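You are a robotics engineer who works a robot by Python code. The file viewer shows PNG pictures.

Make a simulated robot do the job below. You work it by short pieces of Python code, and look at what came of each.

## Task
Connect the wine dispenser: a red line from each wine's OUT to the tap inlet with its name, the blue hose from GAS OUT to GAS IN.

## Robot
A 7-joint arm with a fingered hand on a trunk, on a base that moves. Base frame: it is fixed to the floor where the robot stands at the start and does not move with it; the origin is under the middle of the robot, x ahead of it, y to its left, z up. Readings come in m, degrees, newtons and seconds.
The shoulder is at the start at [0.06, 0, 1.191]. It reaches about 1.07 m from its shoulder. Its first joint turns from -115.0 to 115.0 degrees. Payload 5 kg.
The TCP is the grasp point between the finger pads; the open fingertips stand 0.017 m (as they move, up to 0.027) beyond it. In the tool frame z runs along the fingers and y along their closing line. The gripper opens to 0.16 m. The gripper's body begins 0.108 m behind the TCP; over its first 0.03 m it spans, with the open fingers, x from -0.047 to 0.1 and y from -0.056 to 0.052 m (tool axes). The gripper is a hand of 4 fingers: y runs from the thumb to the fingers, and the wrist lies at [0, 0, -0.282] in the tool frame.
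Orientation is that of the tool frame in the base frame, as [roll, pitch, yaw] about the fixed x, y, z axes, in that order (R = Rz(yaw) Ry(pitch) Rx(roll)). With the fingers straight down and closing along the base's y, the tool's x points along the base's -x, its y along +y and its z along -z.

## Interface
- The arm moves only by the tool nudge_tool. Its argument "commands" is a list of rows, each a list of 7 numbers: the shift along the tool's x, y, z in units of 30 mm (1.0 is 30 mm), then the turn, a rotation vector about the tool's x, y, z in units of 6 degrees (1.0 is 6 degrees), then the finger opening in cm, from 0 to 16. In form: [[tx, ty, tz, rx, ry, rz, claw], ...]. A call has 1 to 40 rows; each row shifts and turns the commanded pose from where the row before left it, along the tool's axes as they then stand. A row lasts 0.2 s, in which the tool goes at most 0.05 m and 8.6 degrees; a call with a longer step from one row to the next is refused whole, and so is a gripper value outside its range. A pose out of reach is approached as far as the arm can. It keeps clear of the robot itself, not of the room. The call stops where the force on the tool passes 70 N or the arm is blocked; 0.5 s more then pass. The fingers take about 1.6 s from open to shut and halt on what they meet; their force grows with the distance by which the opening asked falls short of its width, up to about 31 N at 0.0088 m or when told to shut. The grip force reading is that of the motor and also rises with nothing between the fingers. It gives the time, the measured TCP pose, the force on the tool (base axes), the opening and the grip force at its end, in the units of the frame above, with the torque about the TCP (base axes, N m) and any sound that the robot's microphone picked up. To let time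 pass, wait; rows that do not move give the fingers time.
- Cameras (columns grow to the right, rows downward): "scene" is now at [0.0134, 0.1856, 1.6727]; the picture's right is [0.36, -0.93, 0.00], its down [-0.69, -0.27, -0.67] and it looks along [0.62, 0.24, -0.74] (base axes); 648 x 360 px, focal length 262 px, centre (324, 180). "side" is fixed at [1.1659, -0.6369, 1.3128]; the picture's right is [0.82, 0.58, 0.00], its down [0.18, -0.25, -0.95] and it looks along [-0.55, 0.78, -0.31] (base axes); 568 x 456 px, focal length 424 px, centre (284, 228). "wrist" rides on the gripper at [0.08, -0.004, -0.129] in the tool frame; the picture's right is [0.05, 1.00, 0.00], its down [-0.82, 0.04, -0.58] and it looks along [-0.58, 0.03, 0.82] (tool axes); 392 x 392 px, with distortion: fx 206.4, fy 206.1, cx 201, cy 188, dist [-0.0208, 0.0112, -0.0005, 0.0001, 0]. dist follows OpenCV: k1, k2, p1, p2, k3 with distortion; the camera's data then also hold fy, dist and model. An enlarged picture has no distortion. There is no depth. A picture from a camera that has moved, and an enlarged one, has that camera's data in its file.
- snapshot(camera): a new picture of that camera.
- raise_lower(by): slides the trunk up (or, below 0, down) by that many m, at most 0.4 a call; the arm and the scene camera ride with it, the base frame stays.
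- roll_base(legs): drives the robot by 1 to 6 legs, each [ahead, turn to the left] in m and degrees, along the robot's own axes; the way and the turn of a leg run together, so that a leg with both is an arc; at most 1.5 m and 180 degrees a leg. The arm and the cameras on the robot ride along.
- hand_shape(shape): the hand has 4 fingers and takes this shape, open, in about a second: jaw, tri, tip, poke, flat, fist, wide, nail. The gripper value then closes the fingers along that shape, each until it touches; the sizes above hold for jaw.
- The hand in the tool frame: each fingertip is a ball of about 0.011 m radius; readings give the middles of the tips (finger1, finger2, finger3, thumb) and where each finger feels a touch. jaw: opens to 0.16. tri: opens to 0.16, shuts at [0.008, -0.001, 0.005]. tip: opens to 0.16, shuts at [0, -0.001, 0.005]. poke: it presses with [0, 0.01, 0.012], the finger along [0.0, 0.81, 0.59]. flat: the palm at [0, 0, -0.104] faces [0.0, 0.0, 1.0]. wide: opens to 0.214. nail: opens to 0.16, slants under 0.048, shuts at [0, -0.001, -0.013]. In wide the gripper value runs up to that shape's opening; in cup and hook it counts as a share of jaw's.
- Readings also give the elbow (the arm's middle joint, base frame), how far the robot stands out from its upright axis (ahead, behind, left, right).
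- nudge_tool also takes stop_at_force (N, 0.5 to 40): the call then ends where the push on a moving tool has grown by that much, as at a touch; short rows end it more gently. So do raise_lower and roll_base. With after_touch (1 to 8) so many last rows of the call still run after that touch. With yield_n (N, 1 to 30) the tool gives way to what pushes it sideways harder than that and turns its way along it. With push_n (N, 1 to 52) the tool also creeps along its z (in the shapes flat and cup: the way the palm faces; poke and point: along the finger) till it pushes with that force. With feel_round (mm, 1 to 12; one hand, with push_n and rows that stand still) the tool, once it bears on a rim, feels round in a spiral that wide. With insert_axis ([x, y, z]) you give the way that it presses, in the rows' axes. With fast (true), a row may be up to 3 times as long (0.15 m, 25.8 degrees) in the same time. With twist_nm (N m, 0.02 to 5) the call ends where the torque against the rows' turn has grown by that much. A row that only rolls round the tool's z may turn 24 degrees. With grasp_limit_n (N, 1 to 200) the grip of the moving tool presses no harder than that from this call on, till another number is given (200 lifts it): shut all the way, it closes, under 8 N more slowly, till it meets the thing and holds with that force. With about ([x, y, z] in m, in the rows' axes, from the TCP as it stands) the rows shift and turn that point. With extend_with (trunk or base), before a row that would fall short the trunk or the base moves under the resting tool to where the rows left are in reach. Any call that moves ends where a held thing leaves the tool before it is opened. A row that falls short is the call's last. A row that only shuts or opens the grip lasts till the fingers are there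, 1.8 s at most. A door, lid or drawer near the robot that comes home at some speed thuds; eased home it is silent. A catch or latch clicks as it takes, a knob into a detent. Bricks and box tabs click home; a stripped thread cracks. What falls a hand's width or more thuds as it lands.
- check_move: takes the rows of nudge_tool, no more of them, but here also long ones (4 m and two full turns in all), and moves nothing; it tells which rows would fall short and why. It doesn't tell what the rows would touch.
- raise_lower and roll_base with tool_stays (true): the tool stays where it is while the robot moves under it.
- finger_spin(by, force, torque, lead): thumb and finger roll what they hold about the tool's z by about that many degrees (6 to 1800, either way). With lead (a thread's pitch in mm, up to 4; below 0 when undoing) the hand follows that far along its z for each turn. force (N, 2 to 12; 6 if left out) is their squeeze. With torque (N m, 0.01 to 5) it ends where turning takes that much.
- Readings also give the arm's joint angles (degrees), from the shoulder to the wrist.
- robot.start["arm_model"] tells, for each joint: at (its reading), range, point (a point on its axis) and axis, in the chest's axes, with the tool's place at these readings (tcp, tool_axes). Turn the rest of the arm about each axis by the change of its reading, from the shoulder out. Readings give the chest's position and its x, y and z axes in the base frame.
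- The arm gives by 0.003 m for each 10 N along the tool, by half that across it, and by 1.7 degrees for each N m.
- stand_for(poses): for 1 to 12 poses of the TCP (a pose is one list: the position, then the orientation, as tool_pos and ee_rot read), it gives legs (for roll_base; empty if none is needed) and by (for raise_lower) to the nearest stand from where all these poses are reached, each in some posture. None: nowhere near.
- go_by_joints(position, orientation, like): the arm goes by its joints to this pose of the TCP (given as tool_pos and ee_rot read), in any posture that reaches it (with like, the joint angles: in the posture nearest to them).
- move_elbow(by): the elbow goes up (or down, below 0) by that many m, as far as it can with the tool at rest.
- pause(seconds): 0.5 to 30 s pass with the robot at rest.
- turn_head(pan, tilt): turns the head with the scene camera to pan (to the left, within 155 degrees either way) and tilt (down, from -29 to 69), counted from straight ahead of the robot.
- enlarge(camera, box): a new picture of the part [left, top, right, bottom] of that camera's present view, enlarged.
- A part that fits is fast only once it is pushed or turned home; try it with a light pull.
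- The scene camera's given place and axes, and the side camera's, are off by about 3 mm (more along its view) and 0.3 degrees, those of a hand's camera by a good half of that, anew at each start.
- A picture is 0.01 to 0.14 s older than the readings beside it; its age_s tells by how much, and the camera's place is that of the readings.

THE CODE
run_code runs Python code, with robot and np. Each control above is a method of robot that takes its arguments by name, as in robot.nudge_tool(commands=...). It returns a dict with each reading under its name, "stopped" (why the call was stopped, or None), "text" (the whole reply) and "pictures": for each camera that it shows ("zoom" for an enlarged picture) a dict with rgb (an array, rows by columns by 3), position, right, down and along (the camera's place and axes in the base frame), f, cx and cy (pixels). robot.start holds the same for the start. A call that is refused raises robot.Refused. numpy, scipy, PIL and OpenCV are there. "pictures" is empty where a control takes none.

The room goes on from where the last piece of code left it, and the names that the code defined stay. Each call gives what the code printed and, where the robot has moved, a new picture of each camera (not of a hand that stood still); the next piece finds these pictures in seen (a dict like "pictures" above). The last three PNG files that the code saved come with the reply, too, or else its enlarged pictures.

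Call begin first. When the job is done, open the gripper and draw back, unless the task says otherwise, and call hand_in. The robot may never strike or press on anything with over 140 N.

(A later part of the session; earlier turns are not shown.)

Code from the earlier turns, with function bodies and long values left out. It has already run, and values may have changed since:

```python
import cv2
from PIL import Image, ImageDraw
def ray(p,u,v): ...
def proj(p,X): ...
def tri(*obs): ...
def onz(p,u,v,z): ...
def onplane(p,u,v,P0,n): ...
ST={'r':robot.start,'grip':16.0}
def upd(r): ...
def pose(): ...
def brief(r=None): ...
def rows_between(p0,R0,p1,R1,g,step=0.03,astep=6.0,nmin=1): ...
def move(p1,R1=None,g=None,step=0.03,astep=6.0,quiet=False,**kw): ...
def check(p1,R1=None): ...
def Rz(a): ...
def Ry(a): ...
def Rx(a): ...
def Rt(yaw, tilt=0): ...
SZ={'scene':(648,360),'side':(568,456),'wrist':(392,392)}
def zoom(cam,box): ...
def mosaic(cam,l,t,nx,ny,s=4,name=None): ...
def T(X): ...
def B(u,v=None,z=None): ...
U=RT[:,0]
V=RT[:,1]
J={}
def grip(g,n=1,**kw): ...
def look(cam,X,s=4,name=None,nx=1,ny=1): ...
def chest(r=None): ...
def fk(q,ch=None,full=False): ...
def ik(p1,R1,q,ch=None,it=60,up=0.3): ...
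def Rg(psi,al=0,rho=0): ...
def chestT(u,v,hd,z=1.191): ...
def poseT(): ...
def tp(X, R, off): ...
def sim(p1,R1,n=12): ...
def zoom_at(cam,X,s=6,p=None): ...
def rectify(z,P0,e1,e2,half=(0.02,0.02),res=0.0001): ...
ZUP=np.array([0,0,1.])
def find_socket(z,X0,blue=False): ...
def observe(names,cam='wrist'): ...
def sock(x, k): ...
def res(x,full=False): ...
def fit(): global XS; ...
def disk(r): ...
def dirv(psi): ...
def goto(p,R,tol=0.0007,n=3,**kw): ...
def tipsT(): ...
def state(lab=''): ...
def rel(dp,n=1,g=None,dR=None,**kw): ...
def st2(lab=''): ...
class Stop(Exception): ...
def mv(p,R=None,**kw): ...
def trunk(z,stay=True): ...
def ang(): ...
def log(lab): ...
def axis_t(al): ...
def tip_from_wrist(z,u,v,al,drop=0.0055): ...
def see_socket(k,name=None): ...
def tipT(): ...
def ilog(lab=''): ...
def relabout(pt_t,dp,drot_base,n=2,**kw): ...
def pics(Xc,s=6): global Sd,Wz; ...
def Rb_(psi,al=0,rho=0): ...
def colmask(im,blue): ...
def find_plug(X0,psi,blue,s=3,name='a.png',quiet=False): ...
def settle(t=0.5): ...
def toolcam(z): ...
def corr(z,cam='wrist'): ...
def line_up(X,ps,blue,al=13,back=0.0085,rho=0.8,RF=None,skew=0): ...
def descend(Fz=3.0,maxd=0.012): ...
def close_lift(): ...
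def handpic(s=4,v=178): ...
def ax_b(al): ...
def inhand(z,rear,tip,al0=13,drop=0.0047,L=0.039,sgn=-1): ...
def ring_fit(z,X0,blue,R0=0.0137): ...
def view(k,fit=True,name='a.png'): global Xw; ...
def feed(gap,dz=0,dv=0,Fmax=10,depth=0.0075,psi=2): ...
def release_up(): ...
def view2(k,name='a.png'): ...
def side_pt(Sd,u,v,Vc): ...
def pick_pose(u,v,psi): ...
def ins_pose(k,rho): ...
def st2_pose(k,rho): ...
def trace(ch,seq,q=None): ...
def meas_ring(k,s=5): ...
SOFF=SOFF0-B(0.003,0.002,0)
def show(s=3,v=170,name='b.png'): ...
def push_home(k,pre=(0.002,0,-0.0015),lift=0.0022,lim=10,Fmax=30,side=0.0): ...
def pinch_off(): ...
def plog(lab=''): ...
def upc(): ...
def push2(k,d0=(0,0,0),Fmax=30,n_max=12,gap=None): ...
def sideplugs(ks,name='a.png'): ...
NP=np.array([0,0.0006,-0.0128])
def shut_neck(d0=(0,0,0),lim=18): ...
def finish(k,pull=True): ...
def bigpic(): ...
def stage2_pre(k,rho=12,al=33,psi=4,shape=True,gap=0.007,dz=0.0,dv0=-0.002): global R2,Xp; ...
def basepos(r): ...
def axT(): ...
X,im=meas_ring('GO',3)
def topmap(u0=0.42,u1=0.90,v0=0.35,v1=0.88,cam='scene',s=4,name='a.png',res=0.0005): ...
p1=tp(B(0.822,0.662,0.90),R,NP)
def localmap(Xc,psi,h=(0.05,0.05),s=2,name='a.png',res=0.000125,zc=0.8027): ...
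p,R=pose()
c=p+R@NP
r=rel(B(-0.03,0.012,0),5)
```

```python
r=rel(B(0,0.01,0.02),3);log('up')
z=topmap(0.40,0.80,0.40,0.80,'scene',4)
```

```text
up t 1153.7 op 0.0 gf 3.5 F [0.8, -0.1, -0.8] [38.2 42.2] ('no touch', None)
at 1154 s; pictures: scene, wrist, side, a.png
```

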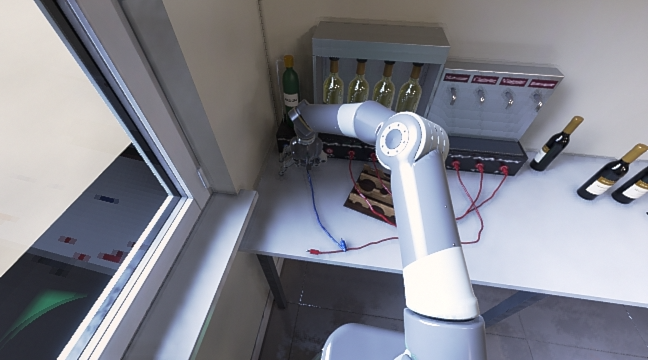

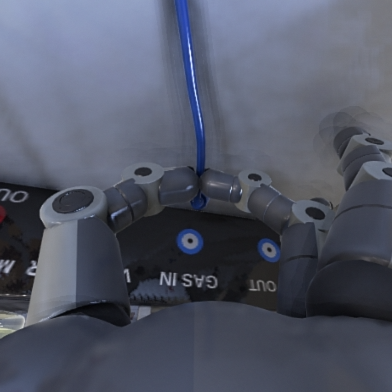

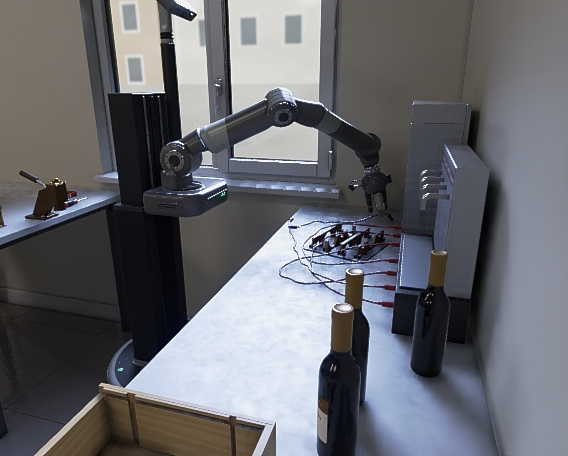

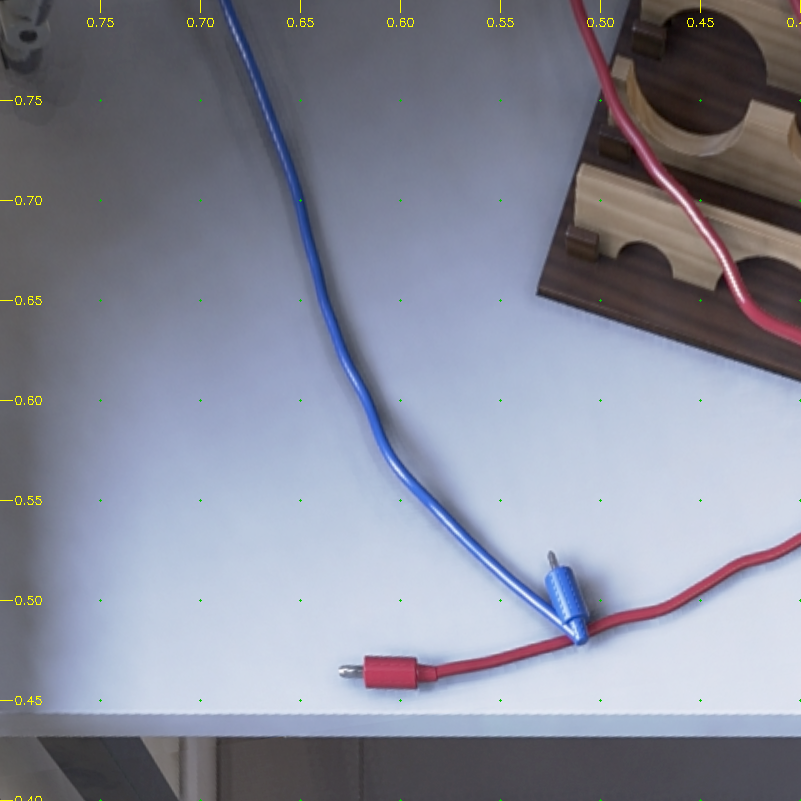

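```python
r=grip(0,2,grasp_limit_n=200);log('firm')
p,R=pose();c=T(p+R@NP);print(c)
r=rel(B(0.810-c[0],0.713-c[1],0.853-c[2]),5);settle();log('a');z=show(2,170,'b.png')
r=rel(B(-0.008,0,-0.015),3)
r=rel(B(-0.03,-0.008,-0.008),6);settle();log('b');z=show(2,170,'a.png');print(ST['r'].get('touch'))
```

```text
firm t 1154.7 op 0.0 gf 14.1 F [0.0, 0.4, -0.4] [39.8 40.6] ('no touch', None)
[0.8019 0.6853 0.8413]
a t 1156.9 op 0.0 gf 13.9 F [-0.5, 0.3, 0.5] [50.4 51.2] ('no touch', None)
b t 1160.2 op 0.0 gf 30.8 F [0.9, 0.1, 2.2] [29.9 30.9] ('no touch', [[0.0327, 0.0947, 0.013], None, None, None])
[[0.0327, 0.0947, 0.013], None, None, None]
at 1160 s; pictures: scene, wrist, side, b.png, a.png
```

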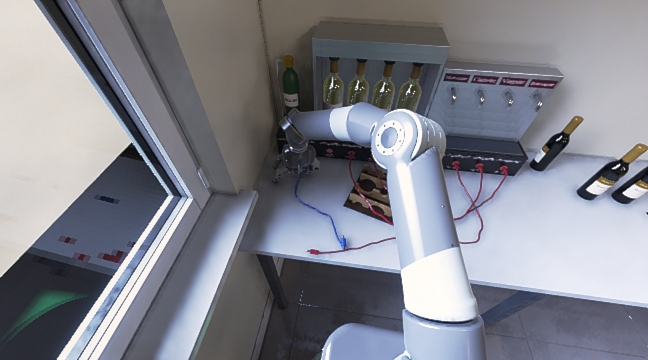

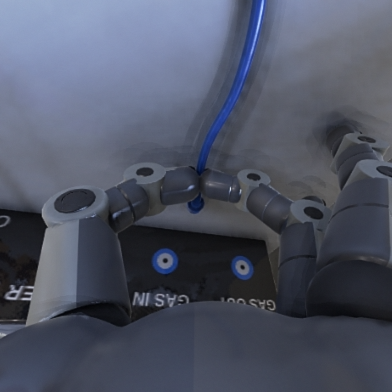

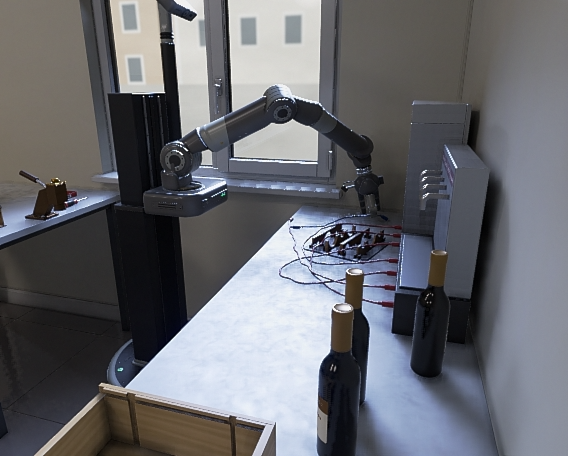

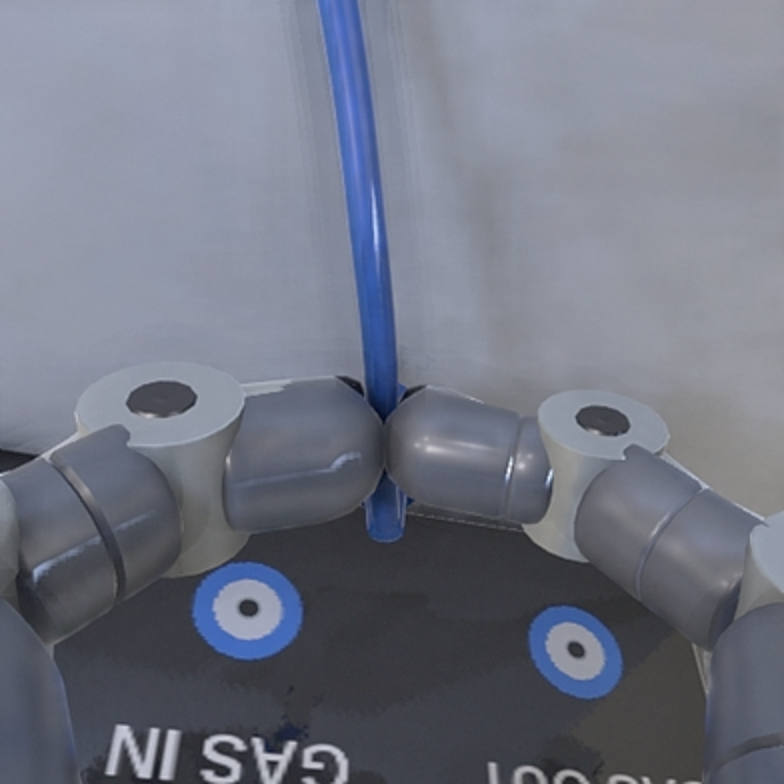

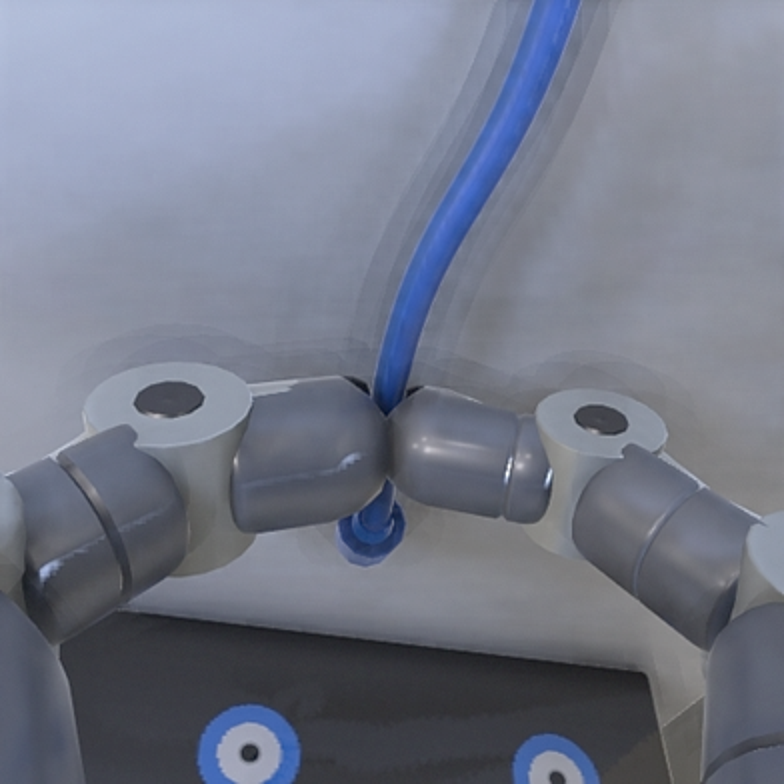

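```python
r=relabout(NP,B(-0.004,-0.001,-0.011),9*dirv(12),4);log('low')
r=grip(2.5);settle();r=rel([0,0,0.02],2)
R=Rb_(5,14,1.1);mv(tp(B(0.815,0.70,0.868),R,NP),R);settle()
z=localmap(B(0.825,0.705,0.807),0,(0.06,0.06),2,'a.png',0.00015,0.807)
z=topmap(0.40,0.80,0.40,0.80,'scene',4,'b.png')
```

```text
low t 1161.6 op 0.0 gf 13.7 F [0.9, 0.0, -1.0] [17.9 16.9] ('no touch', None)
at 1166 s; pictures: scene, wrist, side, a.png, b.png
```

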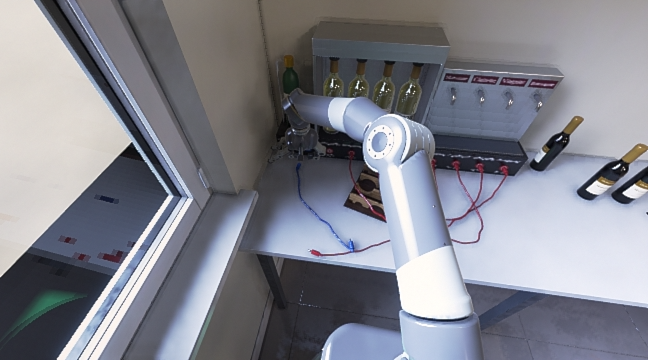

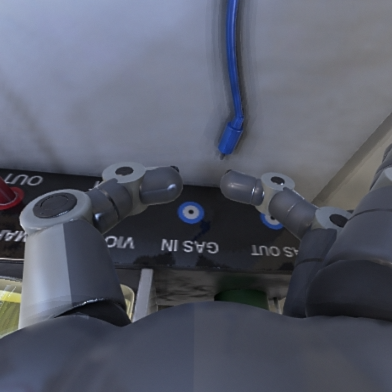

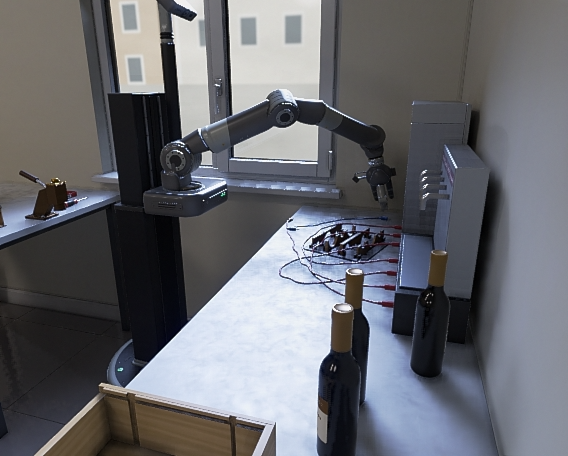

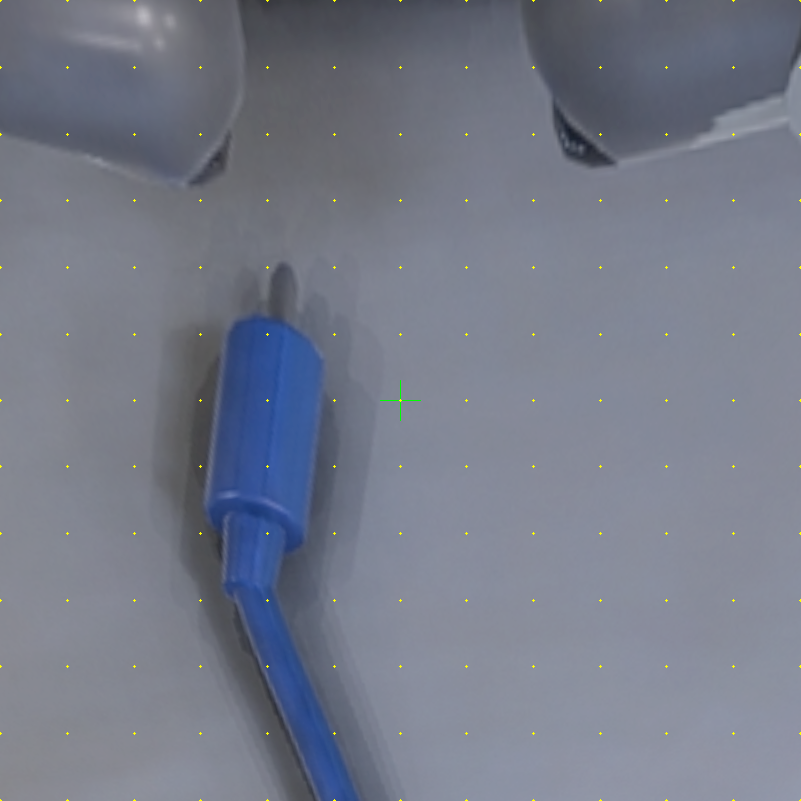

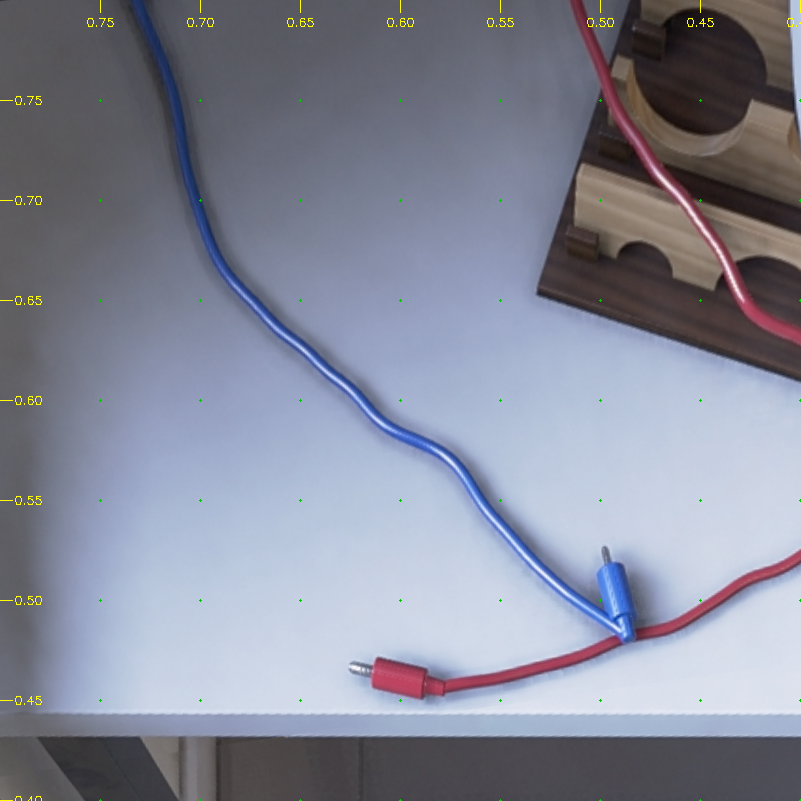

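```python
R=Rb_(-7,14,1.1);mv(tp(B(0.812,0.724,0.855),R,NP),R,step=0.01,stop_at_force=4);settle()
X,ps=find_plug(B(0.821,0.725,0.8072),-7,True)
X,ps=line_up(X,ps,True,al=14,rho=1.1,back=0.009,skew=2)
r=grip(2.0);descend(3.5);z=show(name='b.png');print(np.round(tipsT(),3))
```

```text
plug [0.8194 0.7248 0.8072] psi -6.6 w 14.5 len 34.0
plug [0.8191 0.7242 0.8072] psi -6.1 w 14.3 len 35.8
plug [0.8194 0.7258 0.8072] psi -6.1 w 14.3 len 37.6
residual mm [0.6 0.9]
down F [0.3, -1.2, 4.7] op 0.0204 gf 0.0 z [10.5 12.9 24.8 12.6] tips [0.0001, 0.0197, -0.013] [-0.0001, -0.0214, -0.0138] touch [None, None, None, [0.0082, -0.0145, -0.0021]]
[[0.79  0.853 0.811]
 [0.812 0.745 0.813]
 [0.848 0.848 0.825]
 [0.81  0.704 0.813]]
at 1175 s; pictures: scene, wrist, side, a.png, b.png
```

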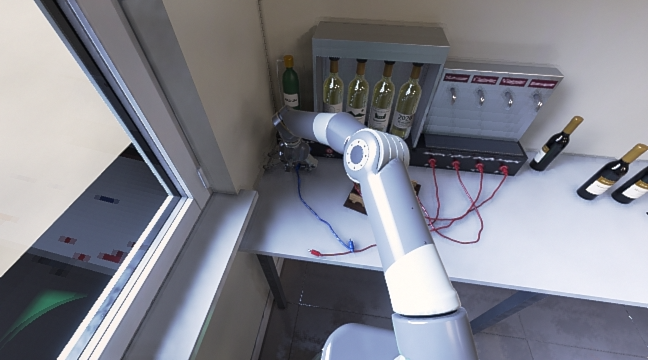

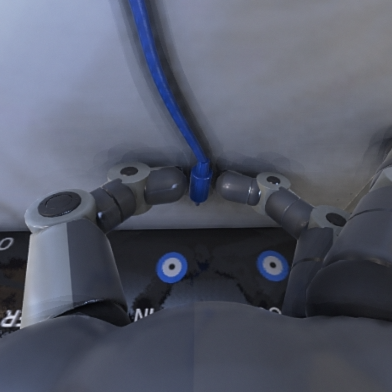

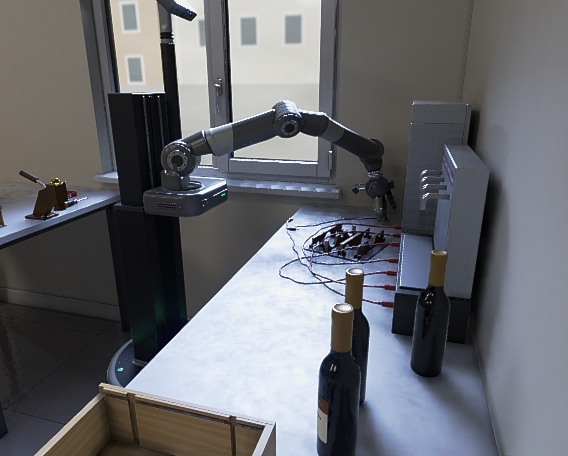

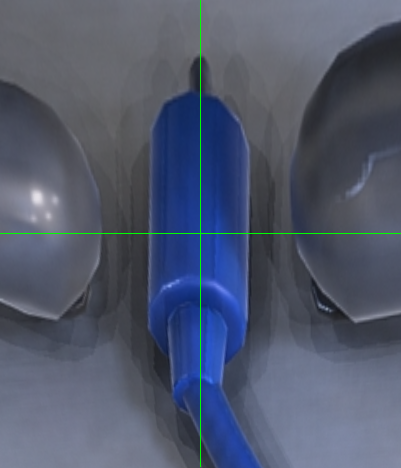

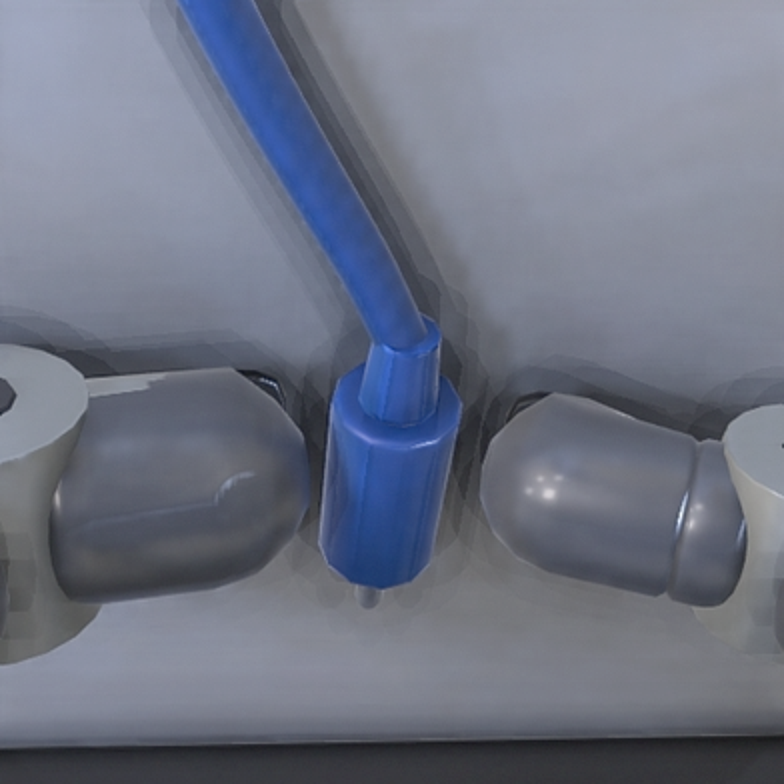

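```python
close_lift();z=bigpic()
```

```text
shut t 1177.1 op 0.0094 gf 5.0 F [-0.4, 1.7, 3.9] [12.1 12.4] [([1.0, -8.7, 1.6], 12), ([1.1, 9.6, 2.6], 16)]
lift t 1178.3 op 0.0089 gf 2.5 F [-0.1, 0.8, -0.6] [39.9 41.1] [([0.7, -8.9, 3.8], 23), ([1.7, 10.1, 4.1], 24)]
full t 1179.3 op 0.0078 gf 13.6 F [0.5, -0.1, 0.0] [39.1 40.3] [([0.7, -7.8, 2.7], 20), ([-0.8, 10.4, 3.9], 21)]
wait t 1180.8 op 0.0078 gf 13.9 F [0.4, -0.1, -0.3] [39.1 40.5] [([0.6, -7.9, 1.4], 11), ([0.6, 9.3, 3.7], 22)]
at 1181 s; pictures: scene, wrist, side, b.png, a.png
```

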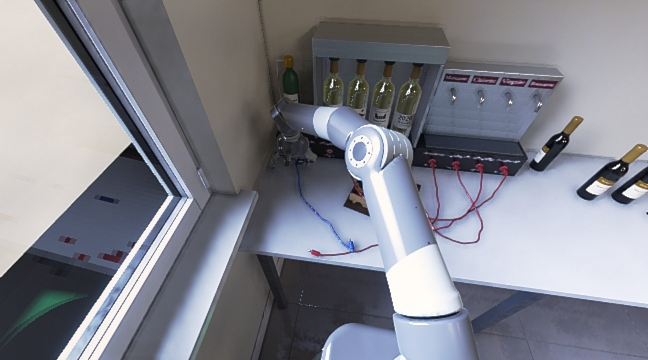

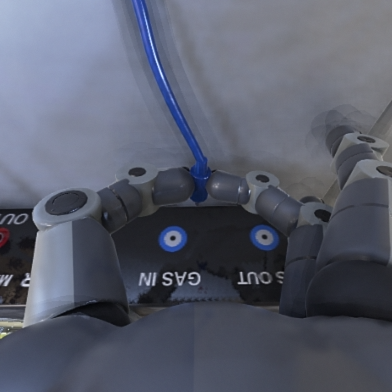

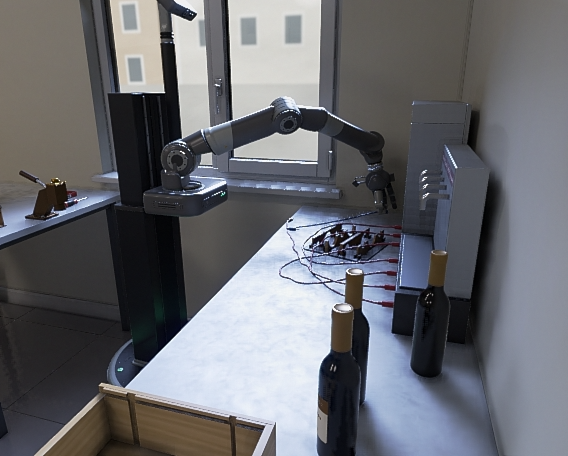

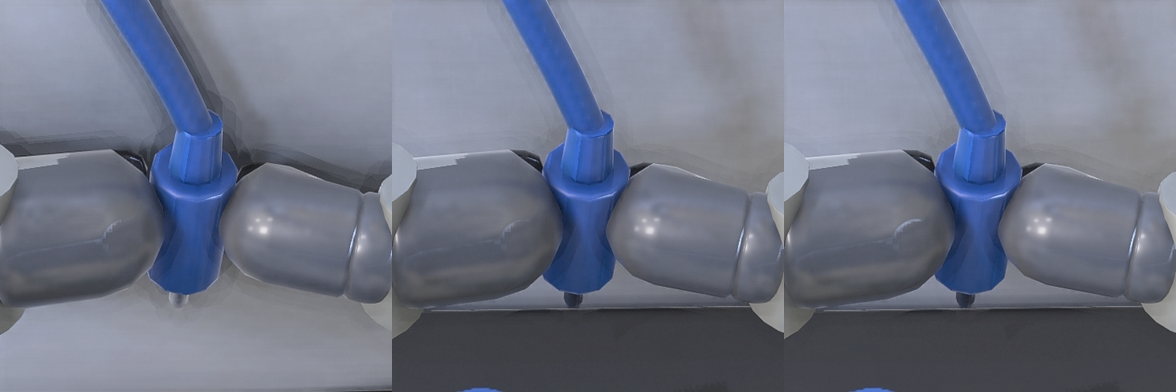

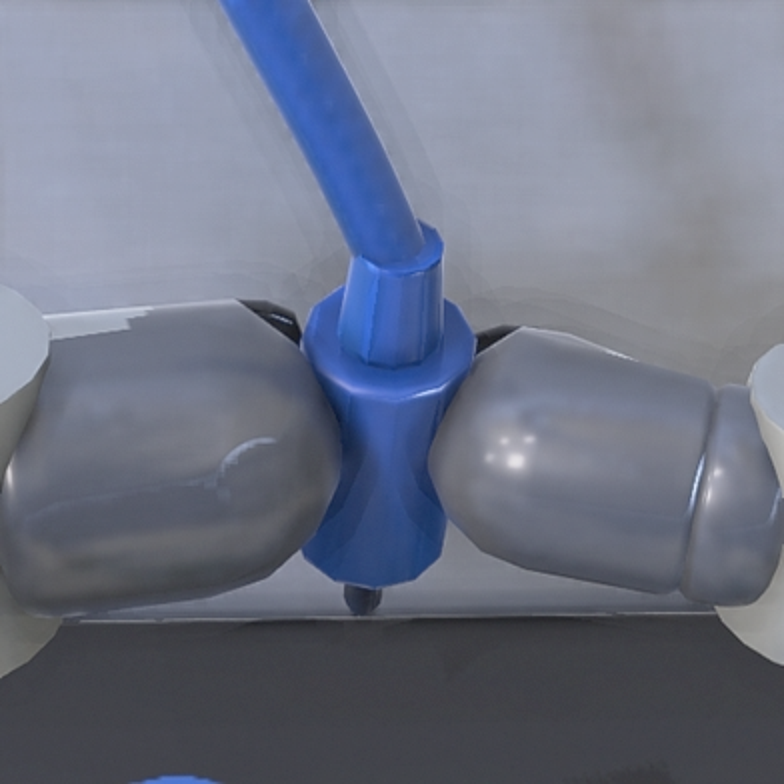

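```python
TIP,al=inhand(z,(194,171.5),(181.5,304),al0=14)
k='GO';Xs=B(J[k]);Ri=Rb_(6,14,48.5)
R=Rb_(2,14,25);p1=tp(B(0.83,0.745,0.875),R,TIP);sim(p1,R);mv(p1,R,step=0.008,astep=3,stop_at_force=5);log('mid')
p1=tp(Xs-0.03*U-0.008*V+[0,0,0.02],Ri,TIP);sim(p1,Ri);mv(p1,Ri,step=0.008,astep=3,stop_at_force=5);settle();ilog('above');print(np.round(tipsT(),3),ST['r']['joint angles'])
z=bigpic();s=look('side',Xs-0.06*U+[0,0,0.04],5,'b.png')
```

```text
al_eff 14.5 skew -1.1 tip [-0.0305 -0.001  -0.0001] tip ahead of pinch 32.7 fit 0.09
sim [  2.  61.  51.  74. -52.  45. -54.] 0.0 0.0
mid t 1183.2 op 0.0071 gf 14.0 F [-0.3, 0.0, -0.3] [86.8 75.6] [([1.6, -8.5, 2.0], 17), ([0.4, 8.8, 4.4], 27)]
sim [ 10.  80.  68.  67. -43.  39. -74.] 0.0 0.0
above tip-sock [-28.5  -7.5  18.3] F [-0.1 -0.3 -0.6] M [ 0.    0.   -0.01] gf 14.0 op 0.0071 sp [0.0956, 0.004] [([1.5, -8.2, 1.9], 16), ([1.0, 9.3, 4.3], 25)]
[[0.797 0.853 0.918]
 [0.83  0.784 0.872]
 [0.857 0.847 0.927]
 [0.832 0.762 0.851]] [10.4, 80.0, 67.7, 67.0, -42.6, 38.9, -74.4]
at 1186 s; pictures: scene, wrist, side, a.png, b.png
```

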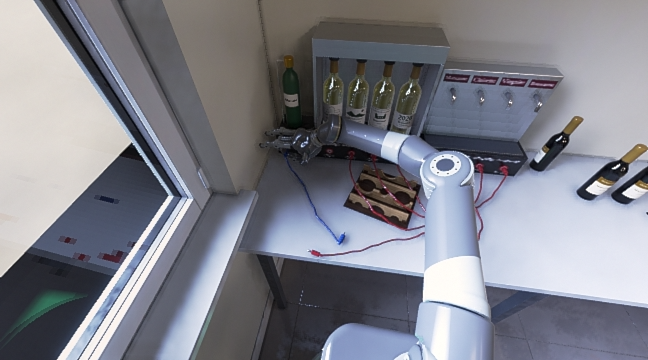

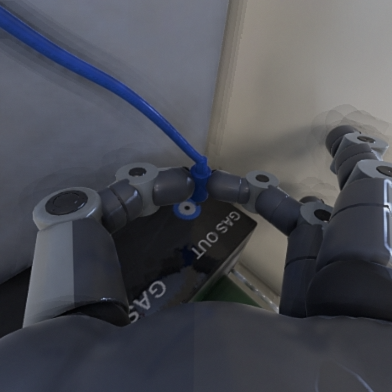

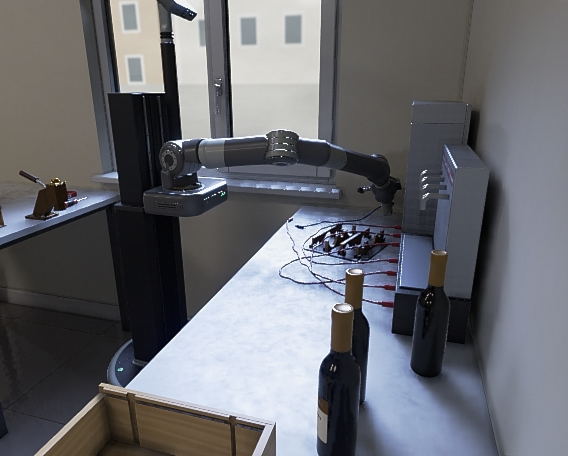

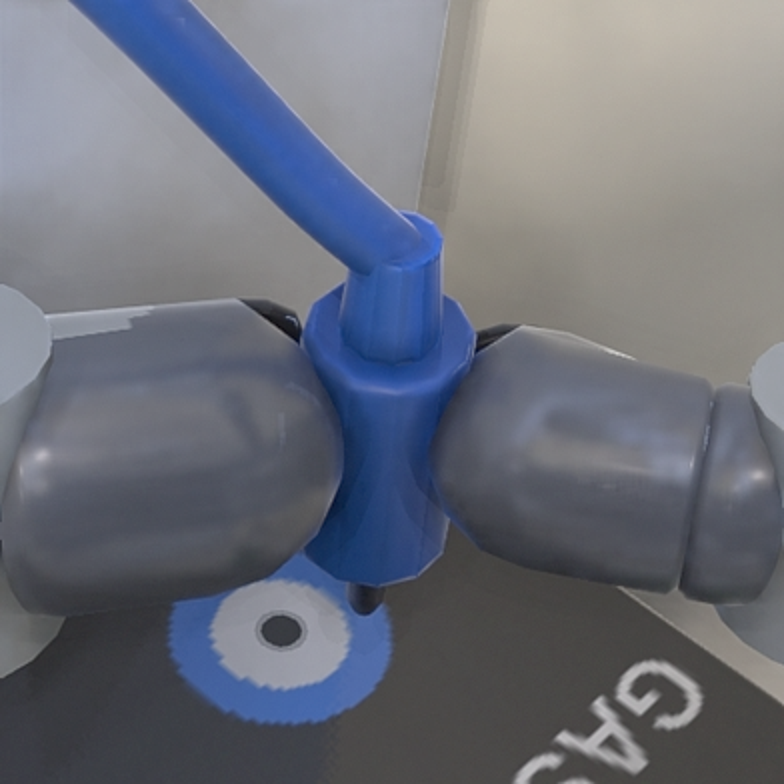

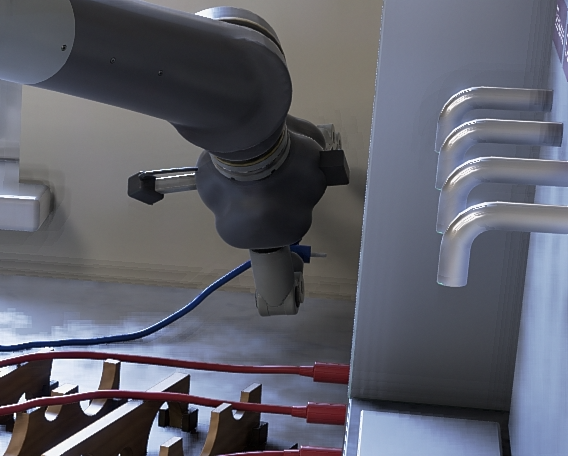

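```python
sd=look('side',Xs-0.03*U+B(0,-0.12,0.13),6,'b.png')
sc=look('scene',Xs-0.03*U+B(0,-0.10,0.11),6,None)
Image.fromarray(np.clip((sc['rgb']/255.)**0.7*255,0,255).astype('u1')).resize((1296,720),Image.BICUBIC).save('a.png')
p,R=pose();PB=(p.copy(),R.copy())
```

```text
at 1186 s; pictures: b.png, a.png
```

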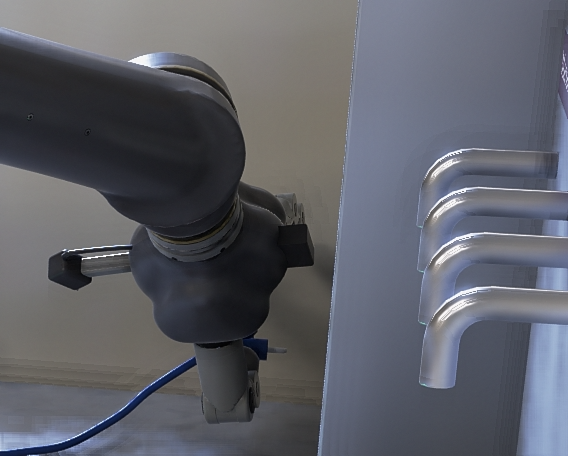

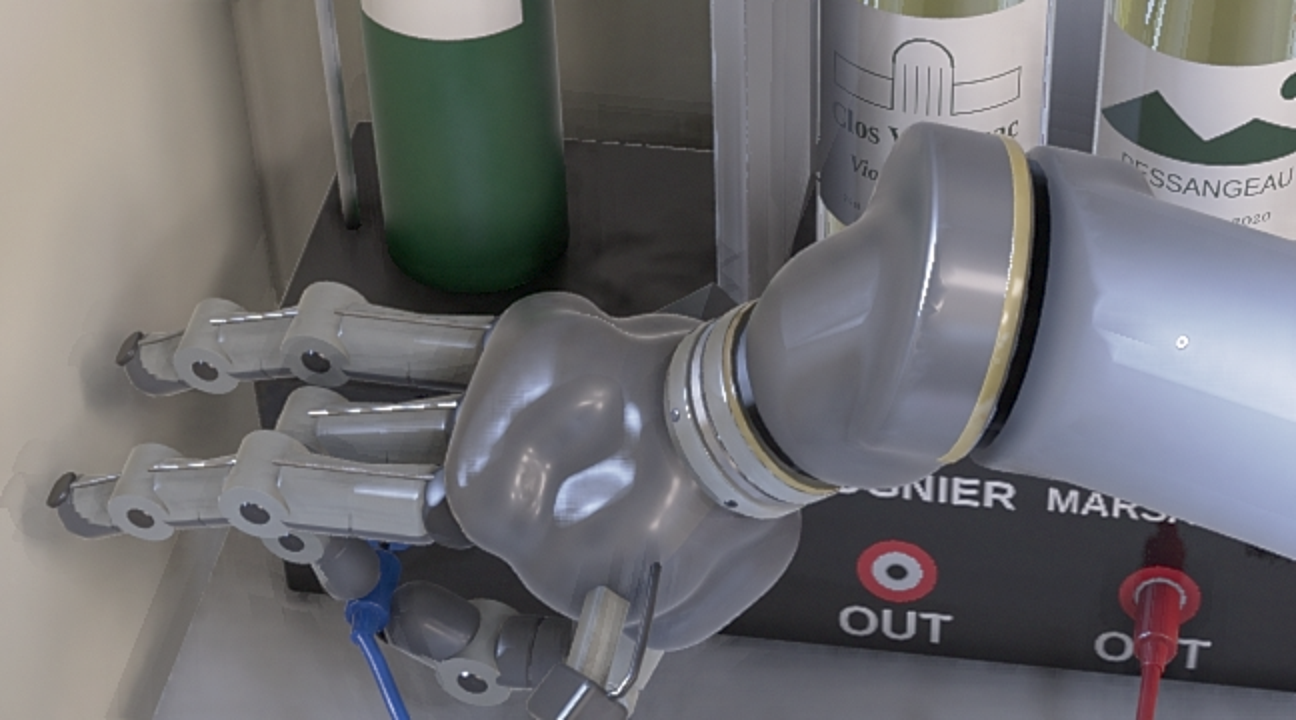

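```python
sd2=dict(sd);sd2['position']=np.array(sd['position'])-SOFF
p,R=pose()
for a,b in [((356.5,142),(307,225)),((372,155),(314,243)),((372,155),(314,265)),((330,157),(307,225))]:
    Xb,e=tri((sc,*a),(sd2,*b));print(np.round(T(Xb),4),e,np.round(R.T@(Xb-p),4))
for px in [(358,20),(359,130),(374,130)]:print('post',np.round(T(onplane(sc,*px,B(0.8915,0,0),U)),4))
print('GO check',np.round(T(onplane(sc,448.5,285.5,B(0.8915,0,0),U)),4),J['VO'])
for px in [(307,225),(314,243),(314,265),(283,222),(285,275),(268,318)]:
    print(px,[np.round(R.T@(onplane(sd2,*px,B(0,v,0),V)-p),3) for v in (0.64,0.68)],np.round(T(onplane(sd2,*px,B(0,0.66,0),V)),3))
print(np.round(T(onplane(sd2,335,245,B(0,0.66,0),V)),4))
```

```text
[0.8726 0.6693 0.9722] [0.0006, 0.0006] [-0.0678  0.0094 -0.1549]
[0.8771 0.6608 0.9616] [0.0008, 0.0008] [-0.0712 -0.0046 -0.1537]
[0.8814 0.6611 0.9517] [0.0045, 0.0045] [-0.0738 -0.012  -0.1464]
[0.8701 0.6861 0.9656] [0.0032, 0.0032] [-0.0629  0.0157 -0.1386]
post [0.8915 0.6696 1.0468]
post [0.8915 0.6711 0.968 ]
post [0.8915 0.6616 0.969 ]
GO check [0.8915 0.6127 0.8458] [0.8917 0.609  0.8403]
(307, 225) [array([-0.071, -0.006, -0.18 ]), array([-0.066,  0.014, -0.145])] [0.872 0.66  0.974]
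(314, 243) [array([-0.074, -0.015, -0.172]), array([-0.069,  0.006, -0.137])] [0.878 0.66  0.962]
(314, 265) [array([-0.073, -0.025, -0.163]), array([-0.068, -0.005, -0.128])] [0.879 0.66  0.948]
(283, 222) [array([-0.057, -0.004, -0.184]), array([-0.051,  0.016, -0.149])] [0.858 0.66  0.975]
(285, 275) [array([-0.055, -0.03 , -0.161]), array([-0.05 , -0.01 , -0.126])] [0.861 0.66  0.941]
(268, 318) [array([-0.043, -0.05 , -0.144]), array([-0.037, -0.031, -0.108])] [0.853 0.66  0.912]
[0.8905 0.66   0.9619]
at 1186 s; pictures: none, as the robot has not moved
```

```python
c=sd['rgb'][205:290,262:347].astype(float);c=np.clip((c-10)/70,0,1)**0.8*255
Image.fromarray(c.astype('u1')).resize((850,850),Image.BICUBIC).save('a.png')
c=sc['rgb'][120:180,310:400].astype(float);c=np.clip((c-10)/110,0,1)**0.8*255
Image.fromarray(c.astype('u1')).resize((900,600),Image.BICUBIC).save('b.png')
```

```text
at 1186 s; pictures: a.png, b.png
```

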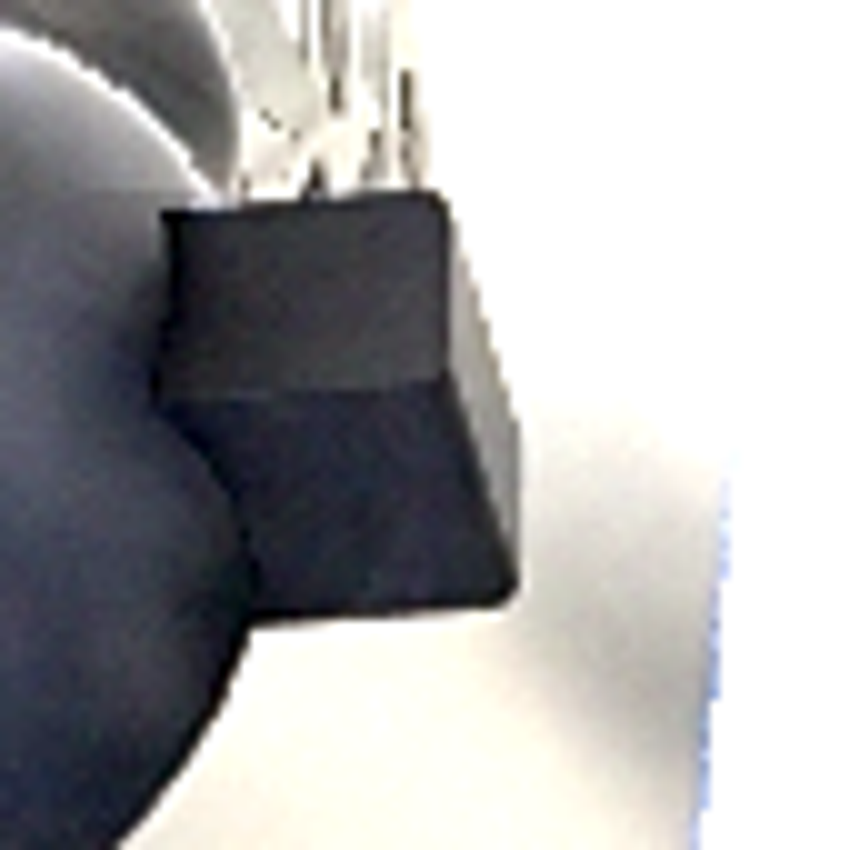

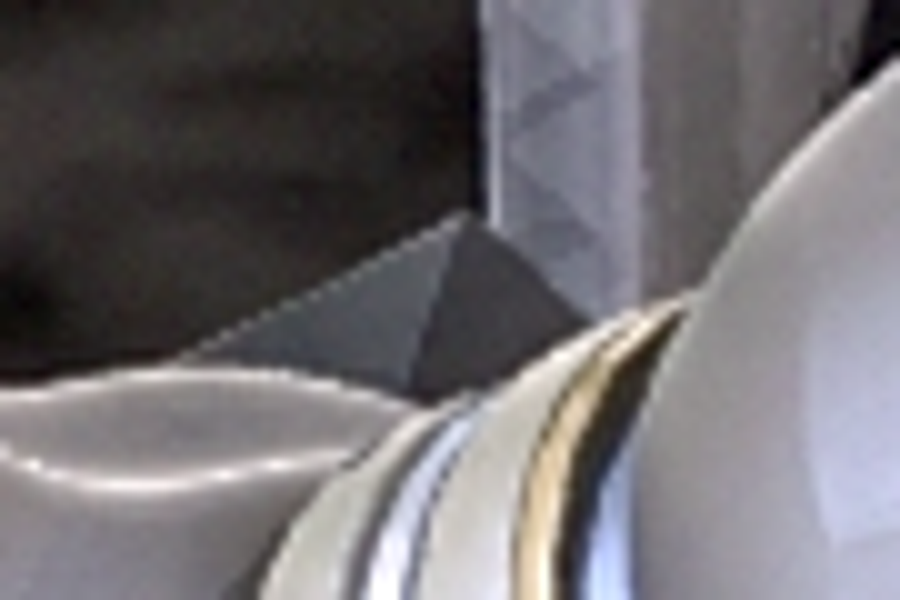

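```python
TIP,al=inhand(z,(194.5,169),(183,303.5),al0=14)
def clear_go(R,depth=0.005,TIPx=None):
    p=tp(Xs+depth*U,R,TIP if TIPx is None else TIPx);f=lambda q:T(p+R@np.array(q))
    box=min(f([-0.068,y,zz])[1] for y in (-0.0042,0.0094) for zz in (-0.155,-0.125))-0.6705
    wall=0.878-0.011-max(f([x,0.095,0.0045])[1] for x in (-0.03,0.03));wo=0.878-0.011-max(f([x,0.125,-0.015])[1] for x in (-0.03,0.03))
    tab=f([0.002,-0.0755,-0.0425])[2]-0.7995
    return np.round(np.array([box,wall,wo,tab])*1000,1)
for a in [(6,14,48.5),(6,13,45.5),(6,14,45),(7,14,45),(5,13,46)]:print(a,clear_go(Rb_(*a)))
Ri=Rb_(6,13.5,45.5)
mv(tp(Xs-0.024*U+[0,0,0.004],Ri,TIP),Ri,step=0.005,astep=2,stop_at_force=3);ilog('a')
mv(tp(Xs-0.011*U+[0,0,0.001],Ri,TIP),Ri,step=0.003,stop_at_force=2.5);settle();ilog('pre');print(np.round(tipsT(),3),ST['r'].get('touch'))
view(k)
sc=look('scene',Xs-0.03*U+B(0,-0.10,0.11),6,None);Image.fromarray(np.clip((sc['rgb']/255.)**0.7*255,0,255).astype('u1')).resize((1296,720),Image.BICUBIC).save('b.png')
```

```text
al_eff 14.25 skew -0.8 tip [-0.0301 -0.0007 -0.0003] tip ahead of pinch 32.3 fit 0.08
(6, 14, 48.5) [-3.   7.1  2.   6.7]
(6, 13, 45.5) [ 2.8  4.9 -2.1 11.2]
(6, 14, 45) [ 3.4  3.7 -3.6 11.3]
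(7, 14, 45) [ 3.7  4.9 -2.3 11.3]
(5, 13, 46) [ 1.6  4.3 -2.5 10.5]
a tip-sock [-24.1  -1.3   4.1] F [-0.2  0.4 -0.6] M [-0.   -0.01  0.03] gf 14.0 op 0.0071 sp [0.0956, 0.004] [([1.5, -8.9, 2.2], 17), ([0.2, 9.4, 4.6], 26)]
pre tip-sock [-10.   -0.7   3.5] F [-0.1 -0.1 -0.3] M [-0.04 -0.04 -0.01] gf 14.3 op 0.0071 sp [0.0956, 0.004] [([0.2, -8.7, 2.1], 14), ([1.0, 9.1, 3.9], 24)]
[[0.815 0.861 0.9  ]
 [0.849 0.791 0.857]
 [0.875 0.857 0.908]
 [0.852 0.768 0.836]] [None, [0.0, 0.0046, -0.0099], None, [0.0003, -0.0082, -0.0102]]
ring inliers 90 of 101
tip - ring (wrist) mm [-10.    0.4   1.7] ring - J [ 0.  -1.1  1.8]
at 1190 s; pictures: scene, wrist, side, a.png, b.png
```

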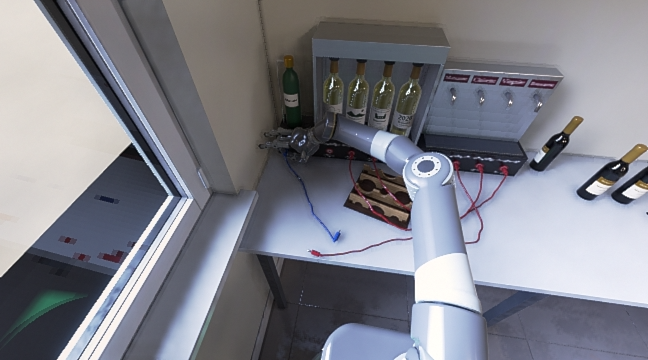

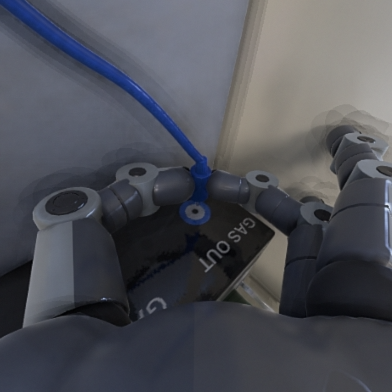

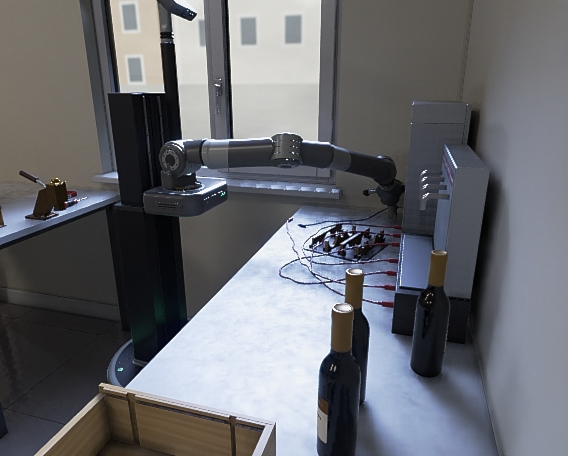

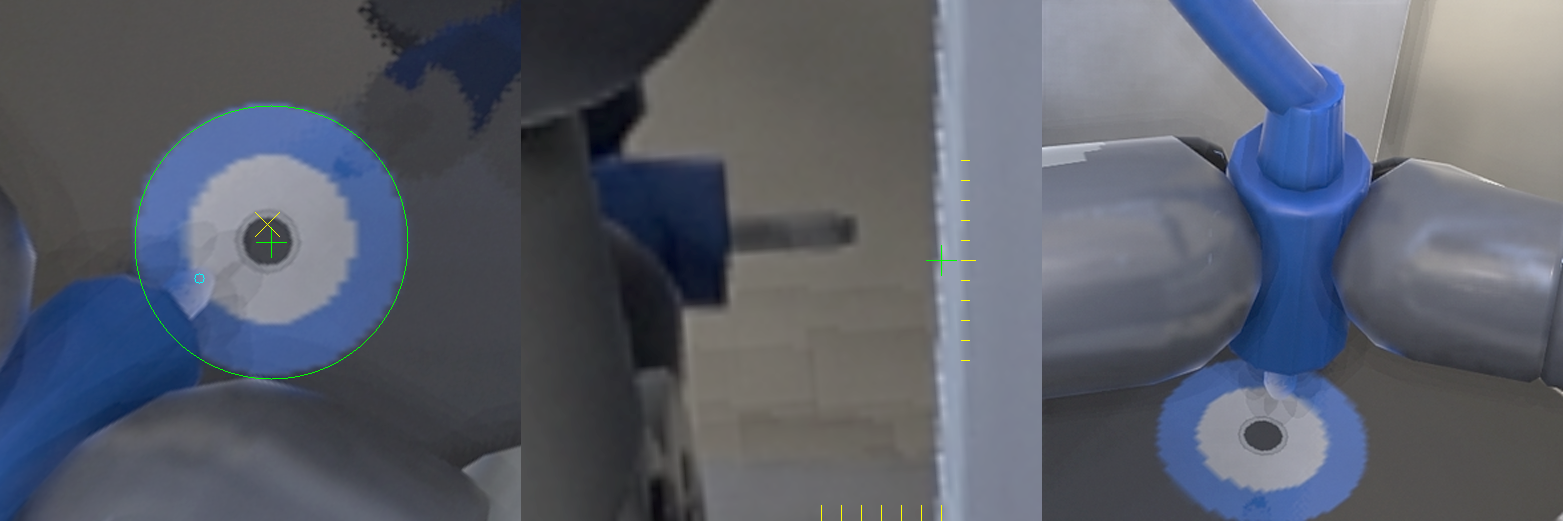

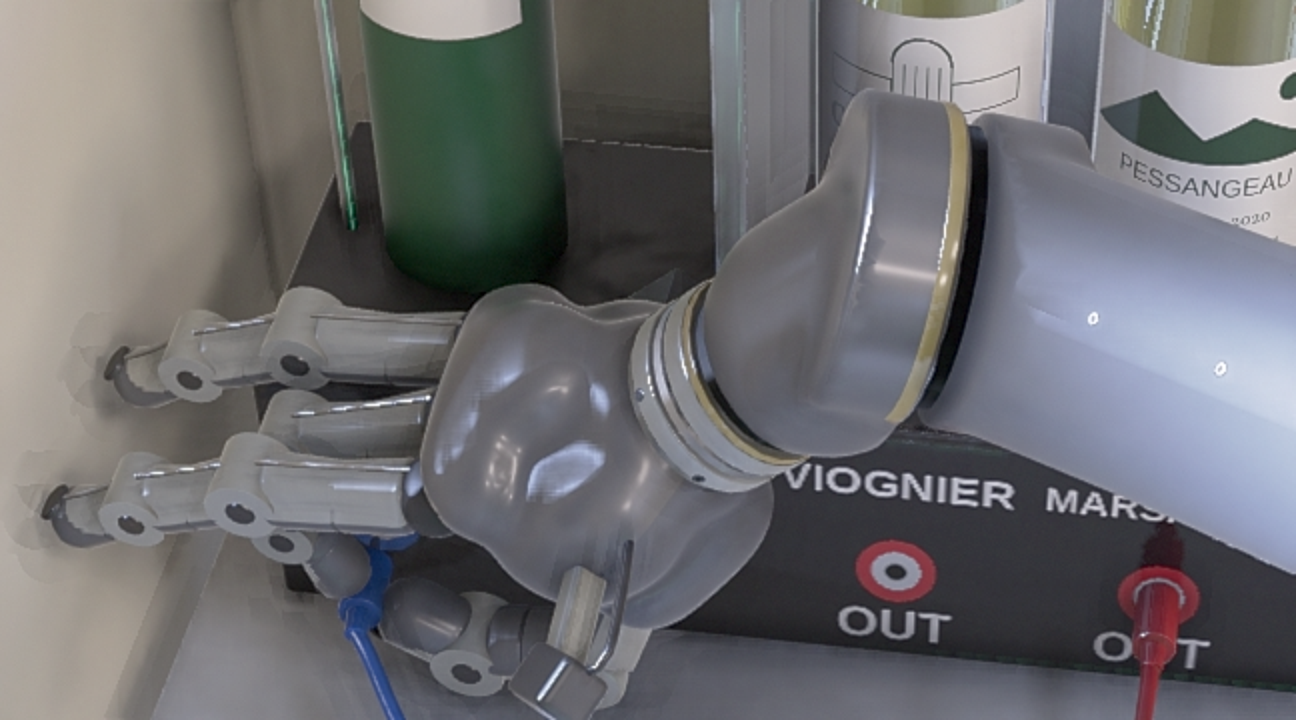

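```python
r=rel(B(0.0065,0.0009,-0.0021),3);settle();ilog('near');print(ST['r'].get('touch'));view(k)
```

```text
near tip-sock [-5.4 -1.   0.8] F [0.2 0.1 0.3] M [-0.01  0.03  0.02] gf 13.9 op 0.0071 sp [0.0956, 0.004] [([1.1, -8.3, 2.1], 16), ([1.3, 8.6, 4.3], 28)]
[None, [0.0009, 0.005, -0.0099], None, [0.0006, -0.0087, -0.0098]]
ring inliers 100 of 100
tip - ring (wrist) mm [-5.4 -0.4 -0.2] ring - J [-0.  -0.6  1. ]
at 1191 s; pictures: scene, wrist, side, a.png
```

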